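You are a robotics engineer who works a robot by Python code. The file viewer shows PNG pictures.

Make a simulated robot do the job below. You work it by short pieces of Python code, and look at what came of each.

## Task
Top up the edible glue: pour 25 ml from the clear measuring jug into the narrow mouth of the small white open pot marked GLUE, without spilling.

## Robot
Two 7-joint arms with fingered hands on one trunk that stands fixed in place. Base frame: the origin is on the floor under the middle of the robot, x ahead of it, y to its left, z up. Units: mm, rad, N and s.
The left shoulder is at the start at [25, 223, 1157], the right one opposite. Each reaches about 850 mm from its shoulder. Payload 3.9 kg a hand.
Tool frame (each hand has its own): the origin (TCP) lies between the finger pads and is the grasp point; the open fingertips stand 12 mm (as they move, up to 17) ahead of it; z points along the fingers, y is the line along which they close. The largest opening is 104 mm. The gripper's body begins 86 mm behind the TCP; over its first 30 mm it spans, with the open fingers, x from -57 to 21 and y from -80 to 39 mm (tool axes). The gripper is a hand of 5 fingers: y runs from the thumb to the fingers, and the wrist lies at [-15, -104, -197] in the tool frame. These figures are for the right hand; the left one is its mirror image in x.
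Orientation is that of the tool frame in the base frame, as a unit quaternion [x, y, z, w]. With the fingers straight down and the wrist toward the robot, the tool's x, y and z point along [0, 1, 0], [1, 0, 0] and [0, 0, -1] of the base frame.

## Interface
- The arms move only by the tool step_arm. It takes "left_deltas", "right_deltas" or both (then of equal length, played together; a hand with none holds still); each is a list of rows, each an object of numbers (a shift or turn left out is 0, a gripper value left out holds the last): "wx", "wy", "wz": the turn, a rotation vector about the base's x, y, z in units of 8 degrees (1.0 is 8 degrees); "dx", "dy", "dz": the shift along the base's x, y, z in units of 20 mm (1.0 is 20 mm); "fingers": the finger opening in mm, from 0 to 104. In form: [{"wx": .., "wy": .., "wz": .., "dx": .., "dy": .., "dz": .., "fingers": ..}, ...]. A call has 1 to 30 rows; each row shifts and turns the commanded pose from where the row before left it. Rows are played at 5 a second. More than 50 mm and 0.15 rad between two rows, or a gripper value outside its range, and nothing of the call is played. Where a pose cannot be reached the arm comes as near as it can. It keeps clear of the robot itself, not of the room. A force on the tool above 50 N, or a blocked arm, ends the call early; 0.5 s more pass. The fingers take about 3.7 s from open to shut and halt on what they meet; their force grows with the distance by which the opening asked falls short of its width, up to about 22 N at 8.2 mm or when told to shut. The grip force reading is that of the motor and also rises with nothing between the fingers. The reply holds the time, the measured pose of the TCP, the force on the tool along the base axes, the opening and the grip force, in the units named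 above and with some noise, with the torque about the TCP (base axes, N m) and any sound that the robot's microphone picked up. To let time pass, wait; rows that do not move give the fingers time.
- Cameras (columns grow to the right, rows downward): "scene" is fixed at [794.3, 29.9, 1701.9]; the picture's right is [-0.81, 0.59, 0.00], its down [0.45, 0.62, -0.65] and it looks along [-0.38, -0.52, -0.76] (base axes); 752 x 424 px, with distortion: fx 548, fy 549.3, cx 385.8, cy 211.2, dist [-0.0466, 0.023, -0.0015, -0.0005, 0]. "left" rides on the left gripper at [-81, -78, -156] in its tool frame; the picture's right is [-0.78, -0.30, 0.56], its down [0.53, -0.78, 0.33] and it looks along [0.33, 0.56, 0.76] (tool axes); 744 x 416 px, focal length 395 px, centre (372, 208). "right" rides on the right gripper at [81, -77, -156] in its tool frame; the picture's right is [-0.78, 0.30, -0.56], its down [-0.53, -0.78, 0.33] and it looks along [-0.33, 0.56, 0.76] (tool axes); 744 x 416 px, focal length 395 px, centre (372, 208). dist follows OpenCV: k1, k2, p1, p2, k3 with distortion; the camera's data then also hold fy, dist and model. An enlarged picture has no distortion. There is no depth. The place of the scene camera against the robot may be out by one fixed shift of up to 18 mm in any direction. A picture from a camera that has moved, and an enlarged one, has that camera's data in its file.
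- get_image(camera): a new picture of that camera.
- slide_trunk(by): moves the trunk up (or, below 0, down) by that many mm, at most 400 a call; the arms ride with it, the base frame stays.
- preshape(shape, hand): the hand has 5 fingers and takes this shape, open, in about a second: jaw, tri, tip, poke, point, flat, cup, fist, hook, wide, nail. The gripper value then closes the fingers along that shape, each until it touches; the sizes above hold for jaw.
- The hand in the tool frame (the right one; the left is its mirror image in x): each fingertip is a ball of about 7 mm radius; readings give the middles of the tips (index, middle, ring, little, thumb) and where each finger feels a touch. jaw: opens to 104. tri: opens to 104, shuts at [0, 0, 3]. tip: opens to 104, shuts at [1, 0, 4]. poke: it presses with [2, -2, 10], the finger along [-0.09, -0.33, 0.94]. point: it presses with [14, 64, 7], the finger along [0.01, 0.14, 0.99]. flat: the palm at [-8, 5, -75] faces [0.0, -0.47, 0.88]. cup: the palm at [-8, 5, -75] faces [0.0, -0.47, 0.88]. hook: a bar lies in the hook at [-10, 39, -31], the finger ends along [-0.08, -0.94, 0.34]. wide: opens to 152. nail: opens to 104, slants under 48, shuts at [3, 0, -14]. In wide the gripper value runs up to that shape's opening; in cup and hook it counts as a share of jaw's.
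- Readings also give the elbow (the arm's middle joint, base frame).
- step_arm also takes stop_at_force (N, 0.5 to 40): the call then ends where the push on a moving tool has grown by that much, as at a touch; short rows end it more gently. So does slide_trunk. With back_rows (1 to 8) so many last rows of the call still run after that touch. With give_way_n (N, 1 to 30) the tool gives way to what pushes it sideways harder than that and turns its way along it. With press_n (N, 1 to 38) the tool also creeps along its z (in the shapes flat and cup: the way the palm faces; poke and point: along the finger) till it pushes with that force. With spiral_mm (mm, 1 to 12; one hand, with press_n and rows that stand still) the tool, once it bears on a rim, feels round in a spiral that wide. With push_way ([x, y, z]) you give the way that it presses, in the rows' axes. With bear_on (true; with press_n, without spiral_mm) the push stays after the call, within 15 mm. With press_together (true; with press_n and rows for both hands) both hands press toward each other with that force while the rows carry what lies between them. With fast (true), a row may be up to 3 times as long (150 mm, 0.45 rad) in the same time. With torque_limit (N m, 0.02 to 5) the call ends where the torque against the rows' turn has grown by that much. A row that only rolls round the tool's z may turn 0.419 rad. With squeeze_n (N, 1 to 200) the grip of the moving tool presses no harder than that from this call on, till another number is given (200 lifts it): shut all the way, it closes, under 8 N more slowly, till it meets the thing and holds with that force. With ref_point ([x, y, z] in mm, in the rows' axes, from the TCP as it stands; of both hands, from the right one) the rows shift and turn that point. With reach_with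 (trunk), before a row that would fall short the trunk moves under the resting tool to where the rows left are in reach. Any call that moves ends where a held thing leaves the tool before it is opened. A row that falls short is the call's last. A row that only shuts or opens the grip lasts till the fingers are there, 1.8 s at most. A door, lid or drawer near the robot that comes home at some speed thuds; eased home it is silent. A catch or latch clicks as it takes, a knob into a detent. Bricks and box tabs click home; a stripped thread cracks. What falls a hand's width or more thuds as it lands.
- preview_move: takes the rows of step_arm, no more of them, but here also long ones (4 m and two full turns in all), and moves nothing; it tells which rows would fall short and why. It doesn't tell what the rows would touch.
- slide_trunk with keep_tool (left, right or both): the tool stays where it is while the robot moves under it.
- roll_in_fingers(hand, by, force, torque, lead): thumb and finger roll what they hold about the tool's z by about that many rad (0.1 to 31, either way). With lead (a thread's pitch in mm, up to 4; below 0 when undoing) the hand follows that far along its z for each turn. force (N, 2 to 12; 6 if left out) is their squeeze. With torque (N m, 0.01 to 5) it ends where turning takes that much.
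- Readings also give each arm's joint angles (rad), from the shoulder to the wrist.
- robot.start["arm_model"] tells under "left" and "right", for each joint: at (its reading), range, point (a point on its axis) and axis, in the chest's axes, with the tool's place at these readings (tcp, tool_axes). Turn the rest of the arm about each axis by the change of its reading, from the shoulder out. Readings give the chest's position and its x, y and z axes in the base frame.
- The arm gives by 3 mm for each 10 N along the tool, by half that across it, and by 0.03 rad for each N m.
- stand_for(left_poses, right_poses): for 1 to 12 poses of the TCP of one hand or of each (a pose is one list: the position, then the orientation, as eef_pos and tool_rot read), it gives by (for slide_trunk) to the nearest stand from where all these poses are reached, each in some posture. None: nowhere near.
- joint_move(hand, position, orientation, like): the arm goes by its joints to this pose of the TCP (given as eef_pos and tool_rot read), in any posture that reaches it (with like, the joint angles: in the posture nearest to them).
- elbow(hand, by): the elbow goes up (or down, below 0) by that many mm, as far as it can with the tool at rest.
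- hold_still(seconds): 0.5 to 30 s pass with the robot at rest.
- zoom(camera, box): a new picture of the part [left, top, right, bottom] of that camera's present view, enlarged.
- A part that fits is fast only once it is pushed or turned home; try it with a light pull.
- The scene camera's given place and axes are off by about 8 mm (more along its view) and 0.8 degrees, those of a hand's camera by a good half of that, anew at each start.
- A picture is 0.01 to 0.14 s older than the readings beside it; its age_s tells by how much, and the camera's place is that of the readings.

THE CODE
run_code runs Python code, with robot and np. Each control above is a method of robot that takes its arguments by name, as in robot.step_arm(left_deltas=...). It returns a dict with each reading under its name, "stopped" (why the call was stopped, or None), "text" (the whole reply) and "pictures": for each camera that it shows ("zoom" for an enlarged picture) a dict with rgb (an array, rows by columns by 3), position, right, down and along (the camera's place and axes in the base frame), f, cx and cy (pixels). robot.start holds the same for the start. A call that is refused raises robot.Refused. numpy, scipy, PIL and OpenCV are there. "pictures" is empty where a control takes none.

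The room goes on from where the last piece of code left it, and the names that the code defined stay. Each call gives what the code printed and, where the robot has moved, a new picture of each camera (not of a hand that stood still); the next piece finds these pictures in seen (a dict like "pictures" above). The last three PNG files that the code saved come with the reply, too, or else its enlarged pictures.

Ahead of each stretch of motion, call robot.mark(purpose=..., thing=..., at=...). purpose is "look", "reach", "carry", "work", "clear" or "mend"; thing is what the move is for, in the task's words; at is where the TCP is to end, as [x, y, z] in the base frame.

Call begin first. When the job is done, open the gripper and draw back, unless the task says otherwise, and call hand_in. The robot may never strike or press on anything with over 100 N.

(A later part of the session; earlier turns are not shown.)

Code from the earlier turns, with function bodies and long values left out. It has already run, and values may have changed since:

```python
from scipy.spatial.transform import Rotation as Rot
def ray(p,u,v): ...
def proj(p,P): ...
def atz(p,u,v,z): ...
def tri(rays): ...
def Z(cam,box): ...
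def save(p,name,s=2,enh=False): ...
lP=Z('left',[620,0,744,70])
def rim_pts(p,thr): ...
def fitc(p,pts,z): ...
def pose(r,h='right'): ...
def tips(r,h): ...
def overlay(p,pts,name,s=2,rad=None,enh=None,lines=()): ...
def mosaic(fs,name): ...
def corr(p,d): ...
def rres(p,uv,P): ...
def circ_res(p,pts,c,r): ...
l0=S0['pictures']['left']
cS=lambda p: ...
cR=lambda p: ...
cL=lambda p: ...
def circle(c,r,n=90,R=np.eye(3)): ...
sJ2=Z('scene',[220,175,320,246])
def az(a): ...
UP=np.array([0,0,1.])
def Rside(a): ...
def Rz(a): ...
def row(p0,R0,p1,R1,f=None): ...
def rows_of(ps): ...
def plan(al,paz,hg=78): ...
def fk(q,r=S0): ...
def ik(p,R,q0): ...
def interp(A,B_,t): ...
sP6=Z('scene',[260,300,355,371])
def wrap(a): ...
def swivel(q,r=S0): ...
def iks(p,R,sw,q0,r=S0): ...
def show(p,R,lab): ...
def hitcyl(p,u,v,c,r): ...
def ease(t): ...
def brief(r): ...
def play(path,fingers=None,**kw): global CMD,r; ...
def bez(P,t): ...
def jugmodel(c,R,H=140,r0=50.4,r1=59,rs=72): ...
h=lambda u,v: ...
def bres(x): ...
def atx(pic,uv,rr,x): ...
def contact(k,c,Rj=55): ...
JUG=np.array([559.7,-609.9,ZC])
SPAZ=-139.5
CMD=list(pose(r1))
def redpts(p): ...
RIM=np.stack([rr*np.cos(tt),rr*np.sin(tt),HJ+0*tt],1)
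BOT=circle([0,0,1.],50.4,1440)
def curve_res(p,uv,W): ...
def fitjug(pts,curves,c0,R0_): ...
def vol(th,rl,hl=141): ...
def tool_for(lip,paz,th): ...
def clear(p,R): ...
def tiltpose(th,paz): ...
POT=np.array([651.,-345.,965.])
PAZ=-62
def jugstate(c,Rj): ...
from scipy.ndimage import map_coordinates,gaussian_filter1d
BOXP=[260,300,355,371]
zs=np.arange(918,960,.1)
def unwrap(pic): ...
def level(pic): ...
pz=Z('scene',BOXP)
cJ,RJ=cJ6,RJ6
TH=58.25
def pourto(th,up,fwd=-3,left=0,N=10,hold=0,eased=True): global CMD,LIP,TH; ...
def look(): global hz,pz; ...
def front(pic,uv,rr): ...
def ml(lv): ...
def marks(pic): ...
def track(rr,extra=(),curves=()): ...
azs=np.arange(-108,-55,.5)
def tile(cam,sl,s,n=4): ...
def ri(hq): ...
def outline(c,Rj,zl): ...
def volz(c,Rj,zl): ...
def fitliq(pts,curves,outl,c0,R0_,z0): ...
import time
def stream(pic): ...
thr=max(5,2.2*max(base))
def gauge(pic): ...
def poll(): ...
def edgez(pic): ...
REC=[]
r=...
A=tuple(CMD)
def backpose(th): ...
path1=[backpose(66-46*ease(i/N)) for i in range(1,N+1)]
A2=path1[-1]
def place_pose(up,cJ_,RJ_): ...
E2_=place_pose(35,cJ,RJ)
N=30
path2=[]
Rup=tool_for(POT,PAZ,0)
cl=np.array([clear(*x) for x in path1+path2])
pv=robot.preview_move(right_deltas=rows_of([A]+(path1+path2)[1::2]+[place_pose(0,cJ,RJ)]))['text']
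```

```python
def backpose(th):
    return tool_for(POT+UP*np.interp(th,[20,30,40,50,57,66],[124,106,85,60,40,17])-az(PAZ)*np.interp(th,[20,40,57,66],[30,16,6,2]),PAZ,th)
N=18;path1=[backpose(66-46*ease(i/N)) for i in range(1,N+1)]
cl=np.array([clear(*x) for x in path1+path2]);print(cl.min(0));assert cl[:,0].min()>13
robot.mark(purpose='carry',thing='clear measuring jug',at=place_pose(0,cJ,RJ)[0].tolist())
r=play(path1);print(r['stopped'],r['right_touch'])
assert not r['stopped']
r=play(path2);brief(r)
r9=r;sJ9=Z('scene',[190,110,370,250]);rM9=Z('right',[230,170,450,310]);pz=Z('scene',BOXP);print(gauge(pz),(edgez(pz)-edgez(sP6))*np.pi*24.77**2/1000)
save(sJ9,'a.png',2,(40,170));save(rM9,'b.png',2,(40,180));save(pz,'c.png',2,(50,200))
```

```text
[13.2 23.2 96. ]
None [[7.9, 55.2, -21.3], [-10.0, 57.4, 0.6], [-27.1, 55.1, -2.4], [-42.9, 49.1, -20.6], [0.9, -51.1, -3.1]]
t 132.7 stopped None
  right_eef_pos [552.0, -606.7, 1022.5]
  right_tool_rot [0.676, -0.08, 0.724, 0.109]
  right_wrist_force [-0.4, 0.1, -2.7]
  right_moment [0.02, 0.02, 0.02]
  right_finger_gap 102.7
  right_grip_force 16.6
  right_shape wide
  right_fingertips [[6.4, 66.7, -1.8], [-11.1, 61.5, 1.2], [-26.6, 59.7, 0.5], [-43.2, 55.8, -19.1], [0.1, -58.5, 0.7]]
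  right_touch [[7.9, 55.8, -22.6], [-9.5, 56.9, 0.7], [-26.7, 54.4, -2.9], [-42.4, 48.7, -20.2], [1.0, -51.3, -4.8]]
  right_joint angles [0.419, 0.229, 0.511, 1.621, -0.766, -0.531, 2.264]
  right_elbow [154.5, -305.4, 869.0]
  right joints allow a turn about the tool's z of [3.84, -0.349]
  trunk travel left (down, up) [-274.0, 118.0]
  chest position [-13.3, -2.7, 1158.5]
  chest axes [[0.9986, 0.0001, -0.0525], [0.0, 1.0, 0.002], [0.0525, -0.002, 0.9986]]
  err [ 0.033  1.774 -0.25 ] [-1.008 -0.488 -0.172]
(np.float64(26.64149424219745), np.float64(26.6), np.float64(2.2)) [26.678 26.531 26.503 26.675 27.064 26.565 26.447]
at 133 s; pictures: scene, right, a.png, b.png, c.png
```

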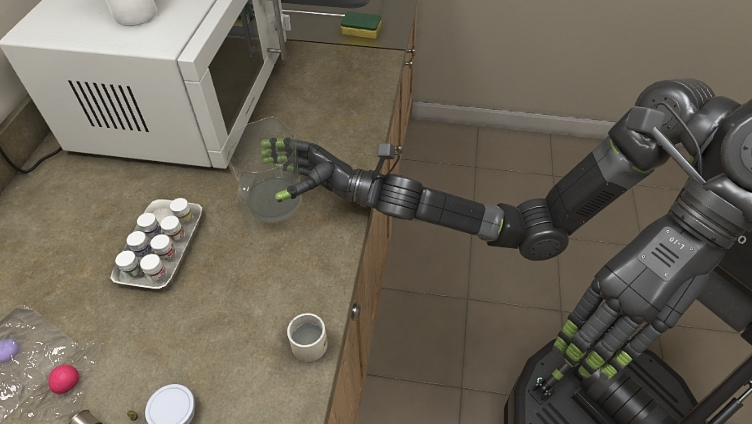

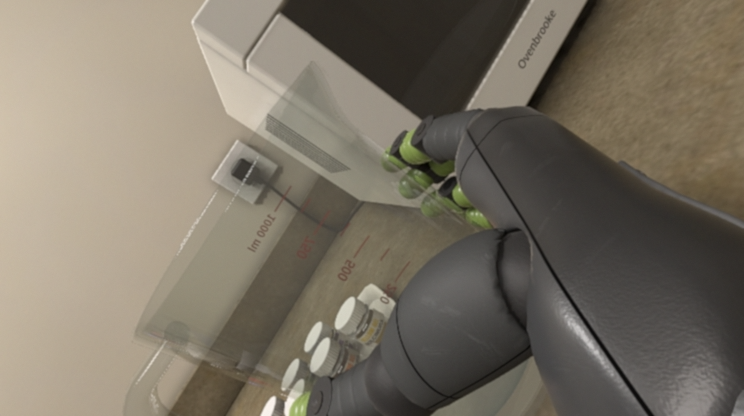

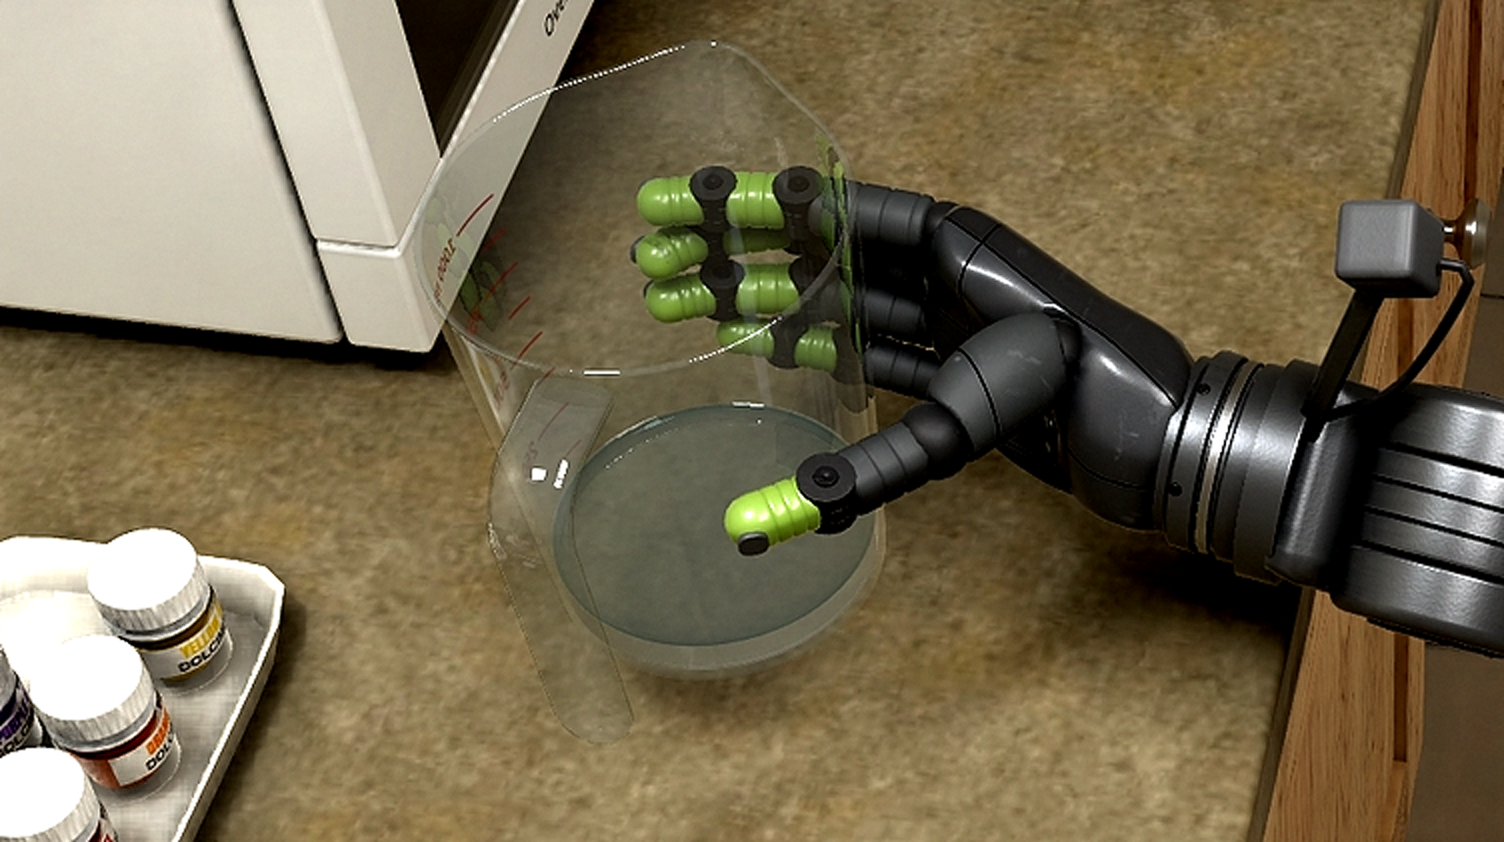

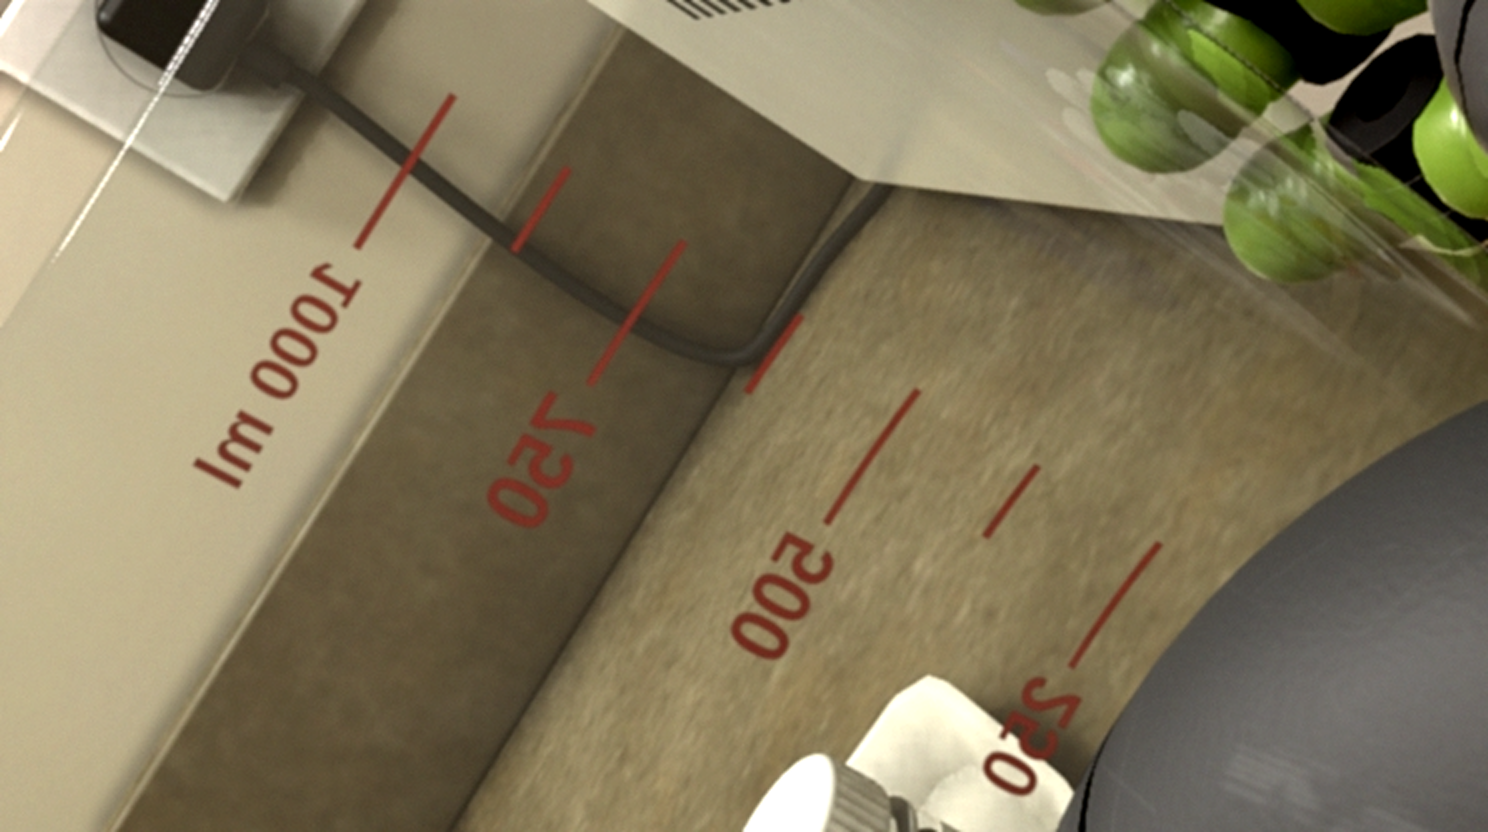

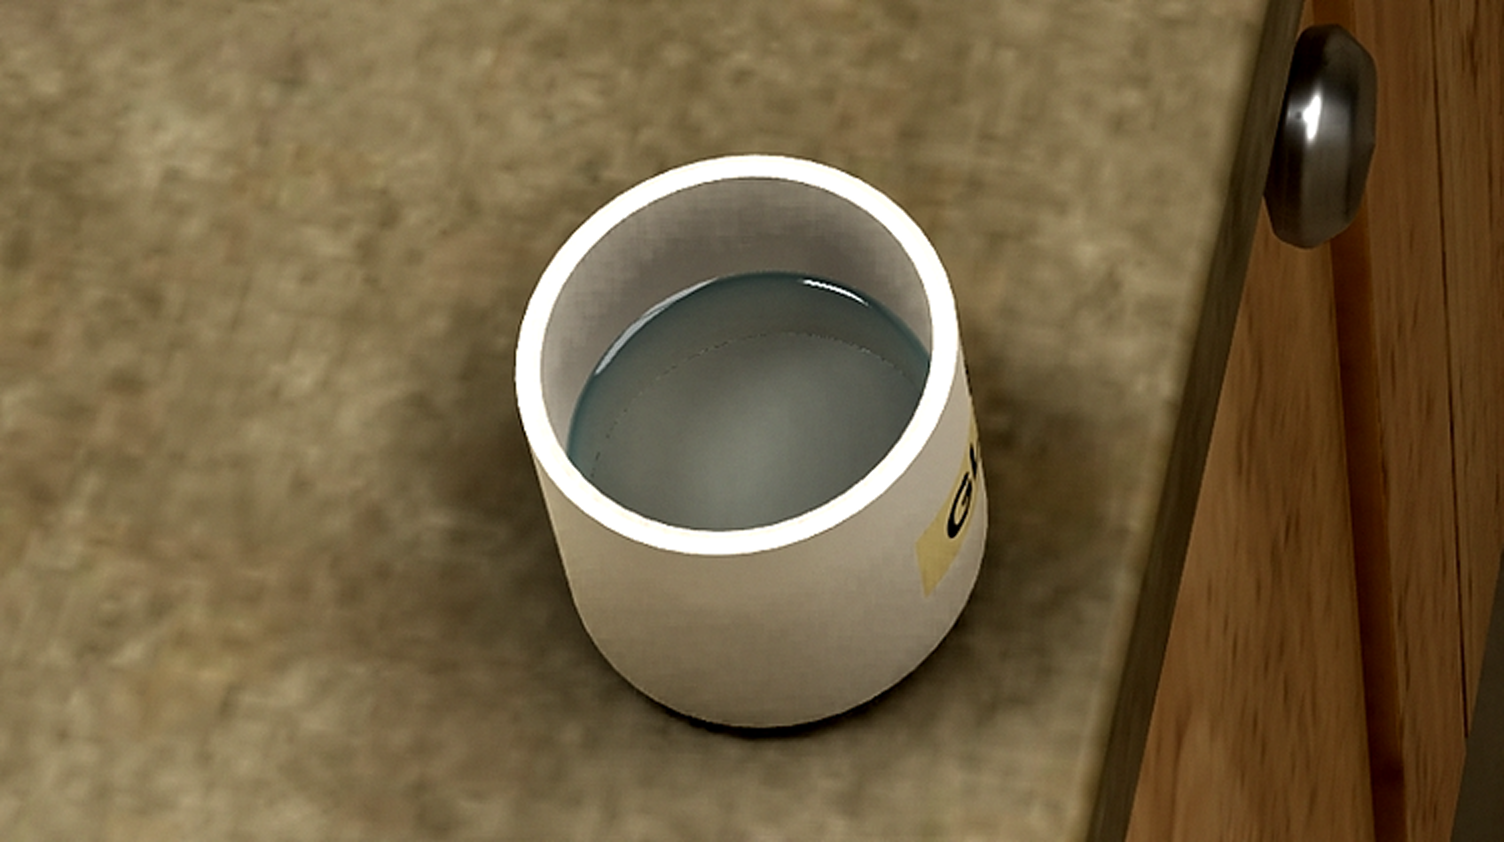

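```python
S_=cS(sJ9);M_=cR(rM9);F_=cR(seen['right']);p,R=pose(r9)
c9,R9,res=fitjug([(S_,h(492,195),'1000a'),(S_,h(457,235),'1000b'),(S_,h(542,332),'500a'),(S_,h(569,403),'250a'),(M_,h(453,95),'1000a'),(M_,h(357,247),'1000b'),(M_,h(918,390),'500a'),(M_,h(827,524),'500b'),(M_,h(1160,543),'250a'),(M_,h(1071,667),'250b'),(F_,(313,60.5),'tip')],
 [(S_,np.array([(416,250),(440,165),(495,120),(570,84),(685,46),(713,41),(790,98),(850,185),(845,240),(790,310),(690,361),(600,375),(470,341)])/2,RIM),(F_,[(135,335),(180,248)],RIM),(S_,np.array([(650,674),(710,680),(790,661),(860,610),(884,550)])/2,BOT)],p+R@cJ,R@RJ)
print(res.round(1),c9,R9[:,2],np.degrees(np.arctan2(R9[1,0],R9[0,0])))
cJ9=R.T@(c9-p);RJ9=R.T@R9
lean=np.cross(R9[:,2],UP);print('lean',np.degrees(lean))
Rl=Rot.from_rotvec(lean*0.7).as_matrix()@R
pl=JUG-Rl@cJ9;print(pl,Rl[:,2],(pl+np.array([[-58,0,-90],[-58,-40,-129],[-55,-59,-137],[-15,-104,-197]])@Rl.T))
assert np.linalg.norm(lean)<.07 and abs(res).max()<4
CMD=[p,R];A=tuple(CMD);N=6
robot.mark(purpose='carry',thing='clear measuring jug',at=pl.tolist())
path=[interp(A,(pl+UP*7,Rl),i/N) for i in range(1,N+1)]+[(pl+UP*z,Rl) for z in (4.5,2.5,1,-.5,-2,-3.5)]
r=play(path,stop_at_force=3);brief(r)
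```

```text
[ 0.4  0.7  0.2  0.8  0.3  1.  -0.   1.4  0.1 -0.5  0.2 -0.9 -0.1 -0.3 -0.2 -0.6 -0.2  0.1 -0.2 -0.2 -0.2  0.9  1.1  0.5  0.5  0.3  0.3  0.7  0.7  0.7  0.
  0.2  0.2  0.1  0.2  0.1  0.5  0.5  0.8  0.9  1.   0.4 -0.  -0.  -0.   0.   0.   0. ] [ 558.941 -609.847  946.34 ] [ 0.018 -0.003  1.   ] -138.77622166160398
lean [-0.167 -1.034  0.   ]
[ 551.798 -606.598  990.06 ] [ 0.961 -0.263  0.085] [[ 469.623 -585.91   924.612]
 [ 442.807 -537.112  920.076]
 [ 439.961 -516.547  921.808]
 [ 391.324 -455.335  955.163]]
t 135.8 stopped stopped in row 12 (right hand): the force on the tool changed by as much as was asked; the commanded pose now lies on the row's line, as far along as the tool got
  right_eef_pos [552.7, -606.4, 987.7]
  right_tool_rot [0.67, -0.085, 0.729, 0.111]
  right_wrist_force [0.1, 0.7, 0.2]
  right_moment [0.07, 0.02, 0.01]
  right_finger_gap 102.5
  right_grip_force 15.8
  right_shape wide
  right_fingertips [[6.4, 66.7, -1.8], [-11.1, 61.5, 1.2], [-26.0, 59.0, -0.2], [-43.1, 54.4, -18.2], [1.7, -57.5, 2.1]]
  right_touch [[8.1, 55.5, -22.4], [-10.5, 56.8, 1.1], [-27.3, 54.2, -2.0], [-42.6, 49.0, -20.3], [3.1, -52.3, -3.6]]
  right_joint angles [0.421, 0.161, 0.574, 1.546, -0.934, -0.41, 2.389]
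  right_elbow [157.4, -284.5, 863.0]
  right joints allow a turn about the tool's z of [3.84, -0.175]
  trunk travel left (down, up) [-274.0, 117.0]
  chest position [-14.2, -1.7, 1158.3]
  chest axes [[0.9986, 0.0001, -0.0522], [0.0, 1.0, 0.0014], [0.0522, -0.0014, 0.9986]]
  stopped in row 12 (right hand) the force on the tool changed by as much as was asked; the commanded pose now lies on the row's line, as far along as the tool got
  err [0. 0. 0.] [0. 0. 0.]
at 136 s; pictures: scene, right
```

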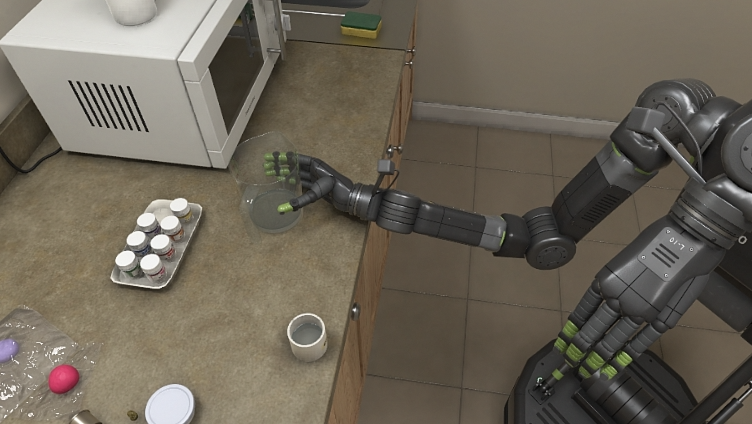

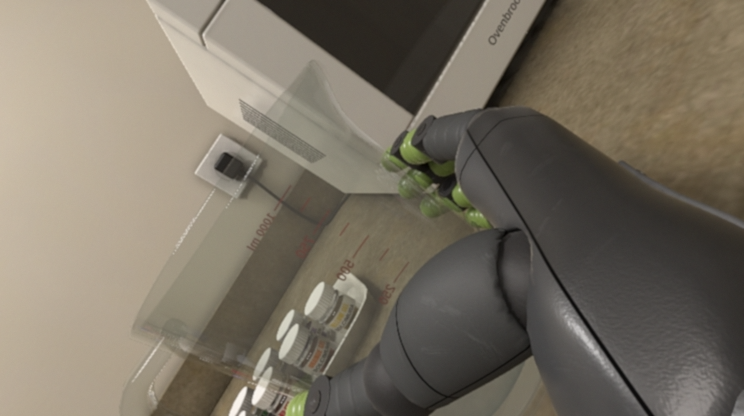

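```python
A=tuple(CMD);back=-az(-15.5);pe=A[0]+back*140+UP*75
robot.mark(purpose='clear',thing='clear measuring jug',at=pe.tolist())
r=play([A]*3,fingers=[118,152,152]);print(r['stopped'],r['right_finger_gap'],r.get('right_touch'))
assert r['right_finger_gap']>140
N=14
r=play([(bez([A[0],A[0]+back*70+UP*18,pe],ease(i/N)),A[1]) for i in range(1,N+1)]);brief(r)
sJe=Z('scene',[220,175,320,246]);pz=Z('scene',BOXP);lPe=Z('left',[620,0,744,70]);lFe=robot.get_image(camera='left')['pictures']['left']
print(gauge(pz),(edgez(pz)-edgez(sP6))*np.pi*24.77**2/1000)
mosaic([sJ2,sJe,sP6,pz],'a.png');mosaic([lP,lPe,l0,lFe],'b.png')
```

```text
None 152.2 None
t 141.5 stopped None
  right_eef_pos [416.9, -569.1, 1064.7]
  right_tool_rot [0.669, -0.084, 0.73, 0.112]
  right_wrist_force [0.0, -0.4, 0.1]
  right_moment [0.0, 0.04, -0.02]
  right_finger_gap 152.2
  right_grip_force 0.1
  right_shape wide
  right_fingertips [[5.4, 82.2, -14.4], [-11.2, 83.0, -13.1], [-27.9, 84.3, -17.1], [-44.5, 76.6, -36.3], [0.0, -84.4, -14.9]]
  right_joint angles [0.037, 0.274, 0.571, 2.178, -0.499, -0.801, 2.187]
  right_elbow [34.9, -323.1, 845.2]
  right joints allow a turn about the tool's z of [2.094, -0.698]
  trunk travel left (down, up) [-274.0, 117.0]
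  chest position [-13.8, -1.4, 1159.5]
  chest axes [[0.9987, 0.0001, -0.0516], [0.0, 1.0, 0.0016], [0.0516, -0.0016, 0.9987]]
  err [-0.892 -0.113  2.   ] [-0.183 -0.138 -0.004]
(np.float64(26.64149424219745), np.float64(26.6), np.float64(2.2)) [26.679 26.624 26.771 26.63  26.927 26.568 26.546]
at 141 s; pictures: scene, right, a.png, b.png
```

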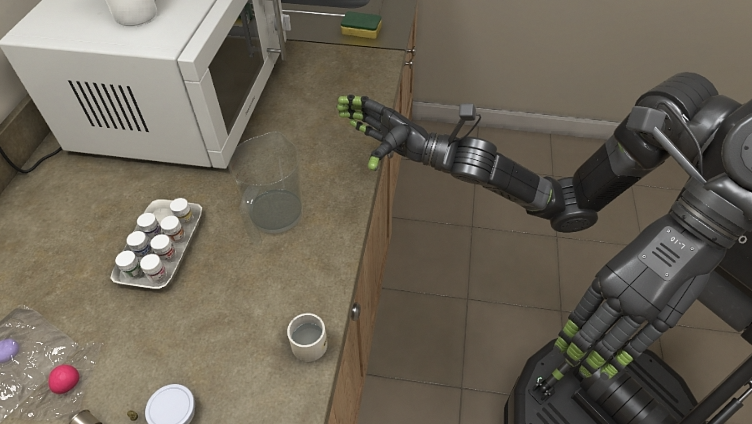

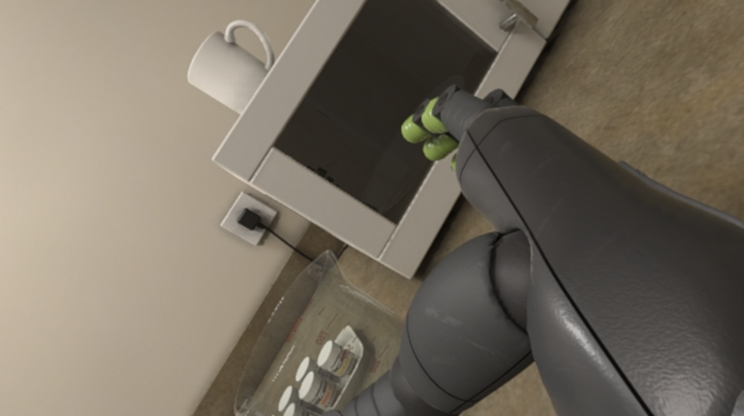

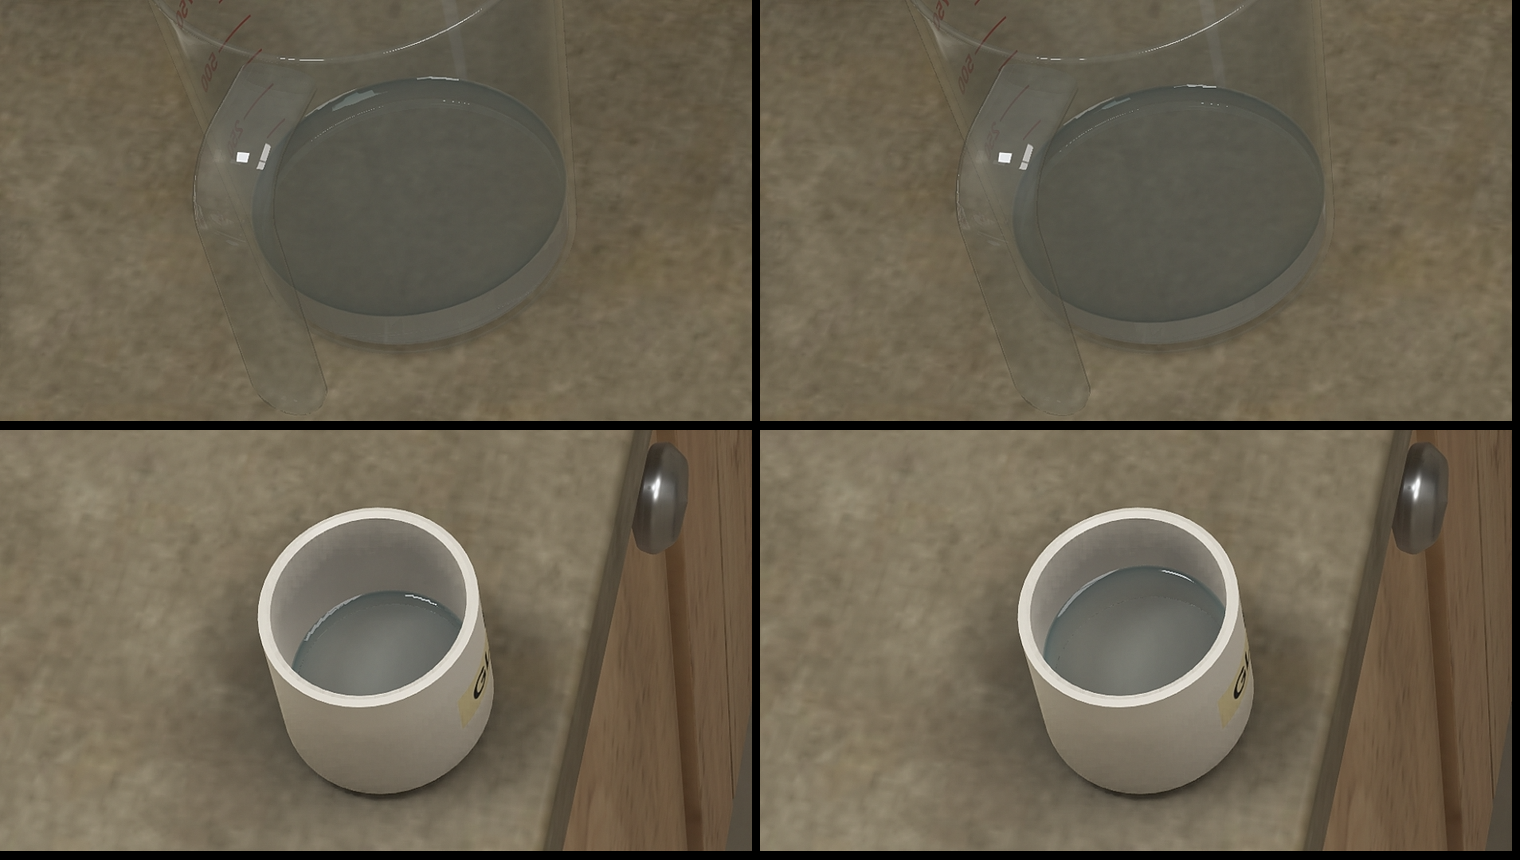

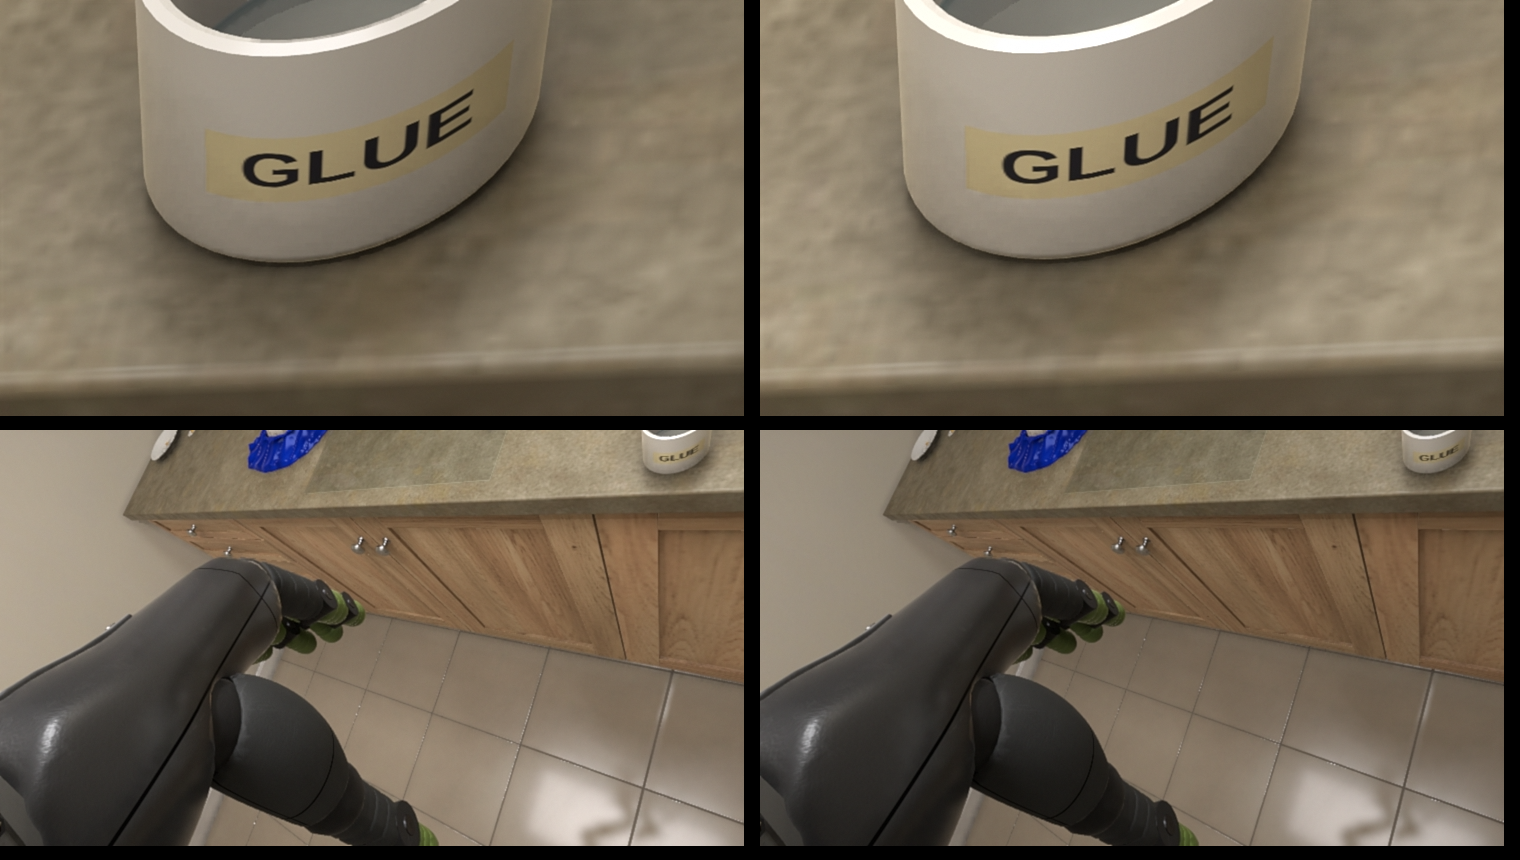

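Request:
hand_in()

```text
Handed in.
```

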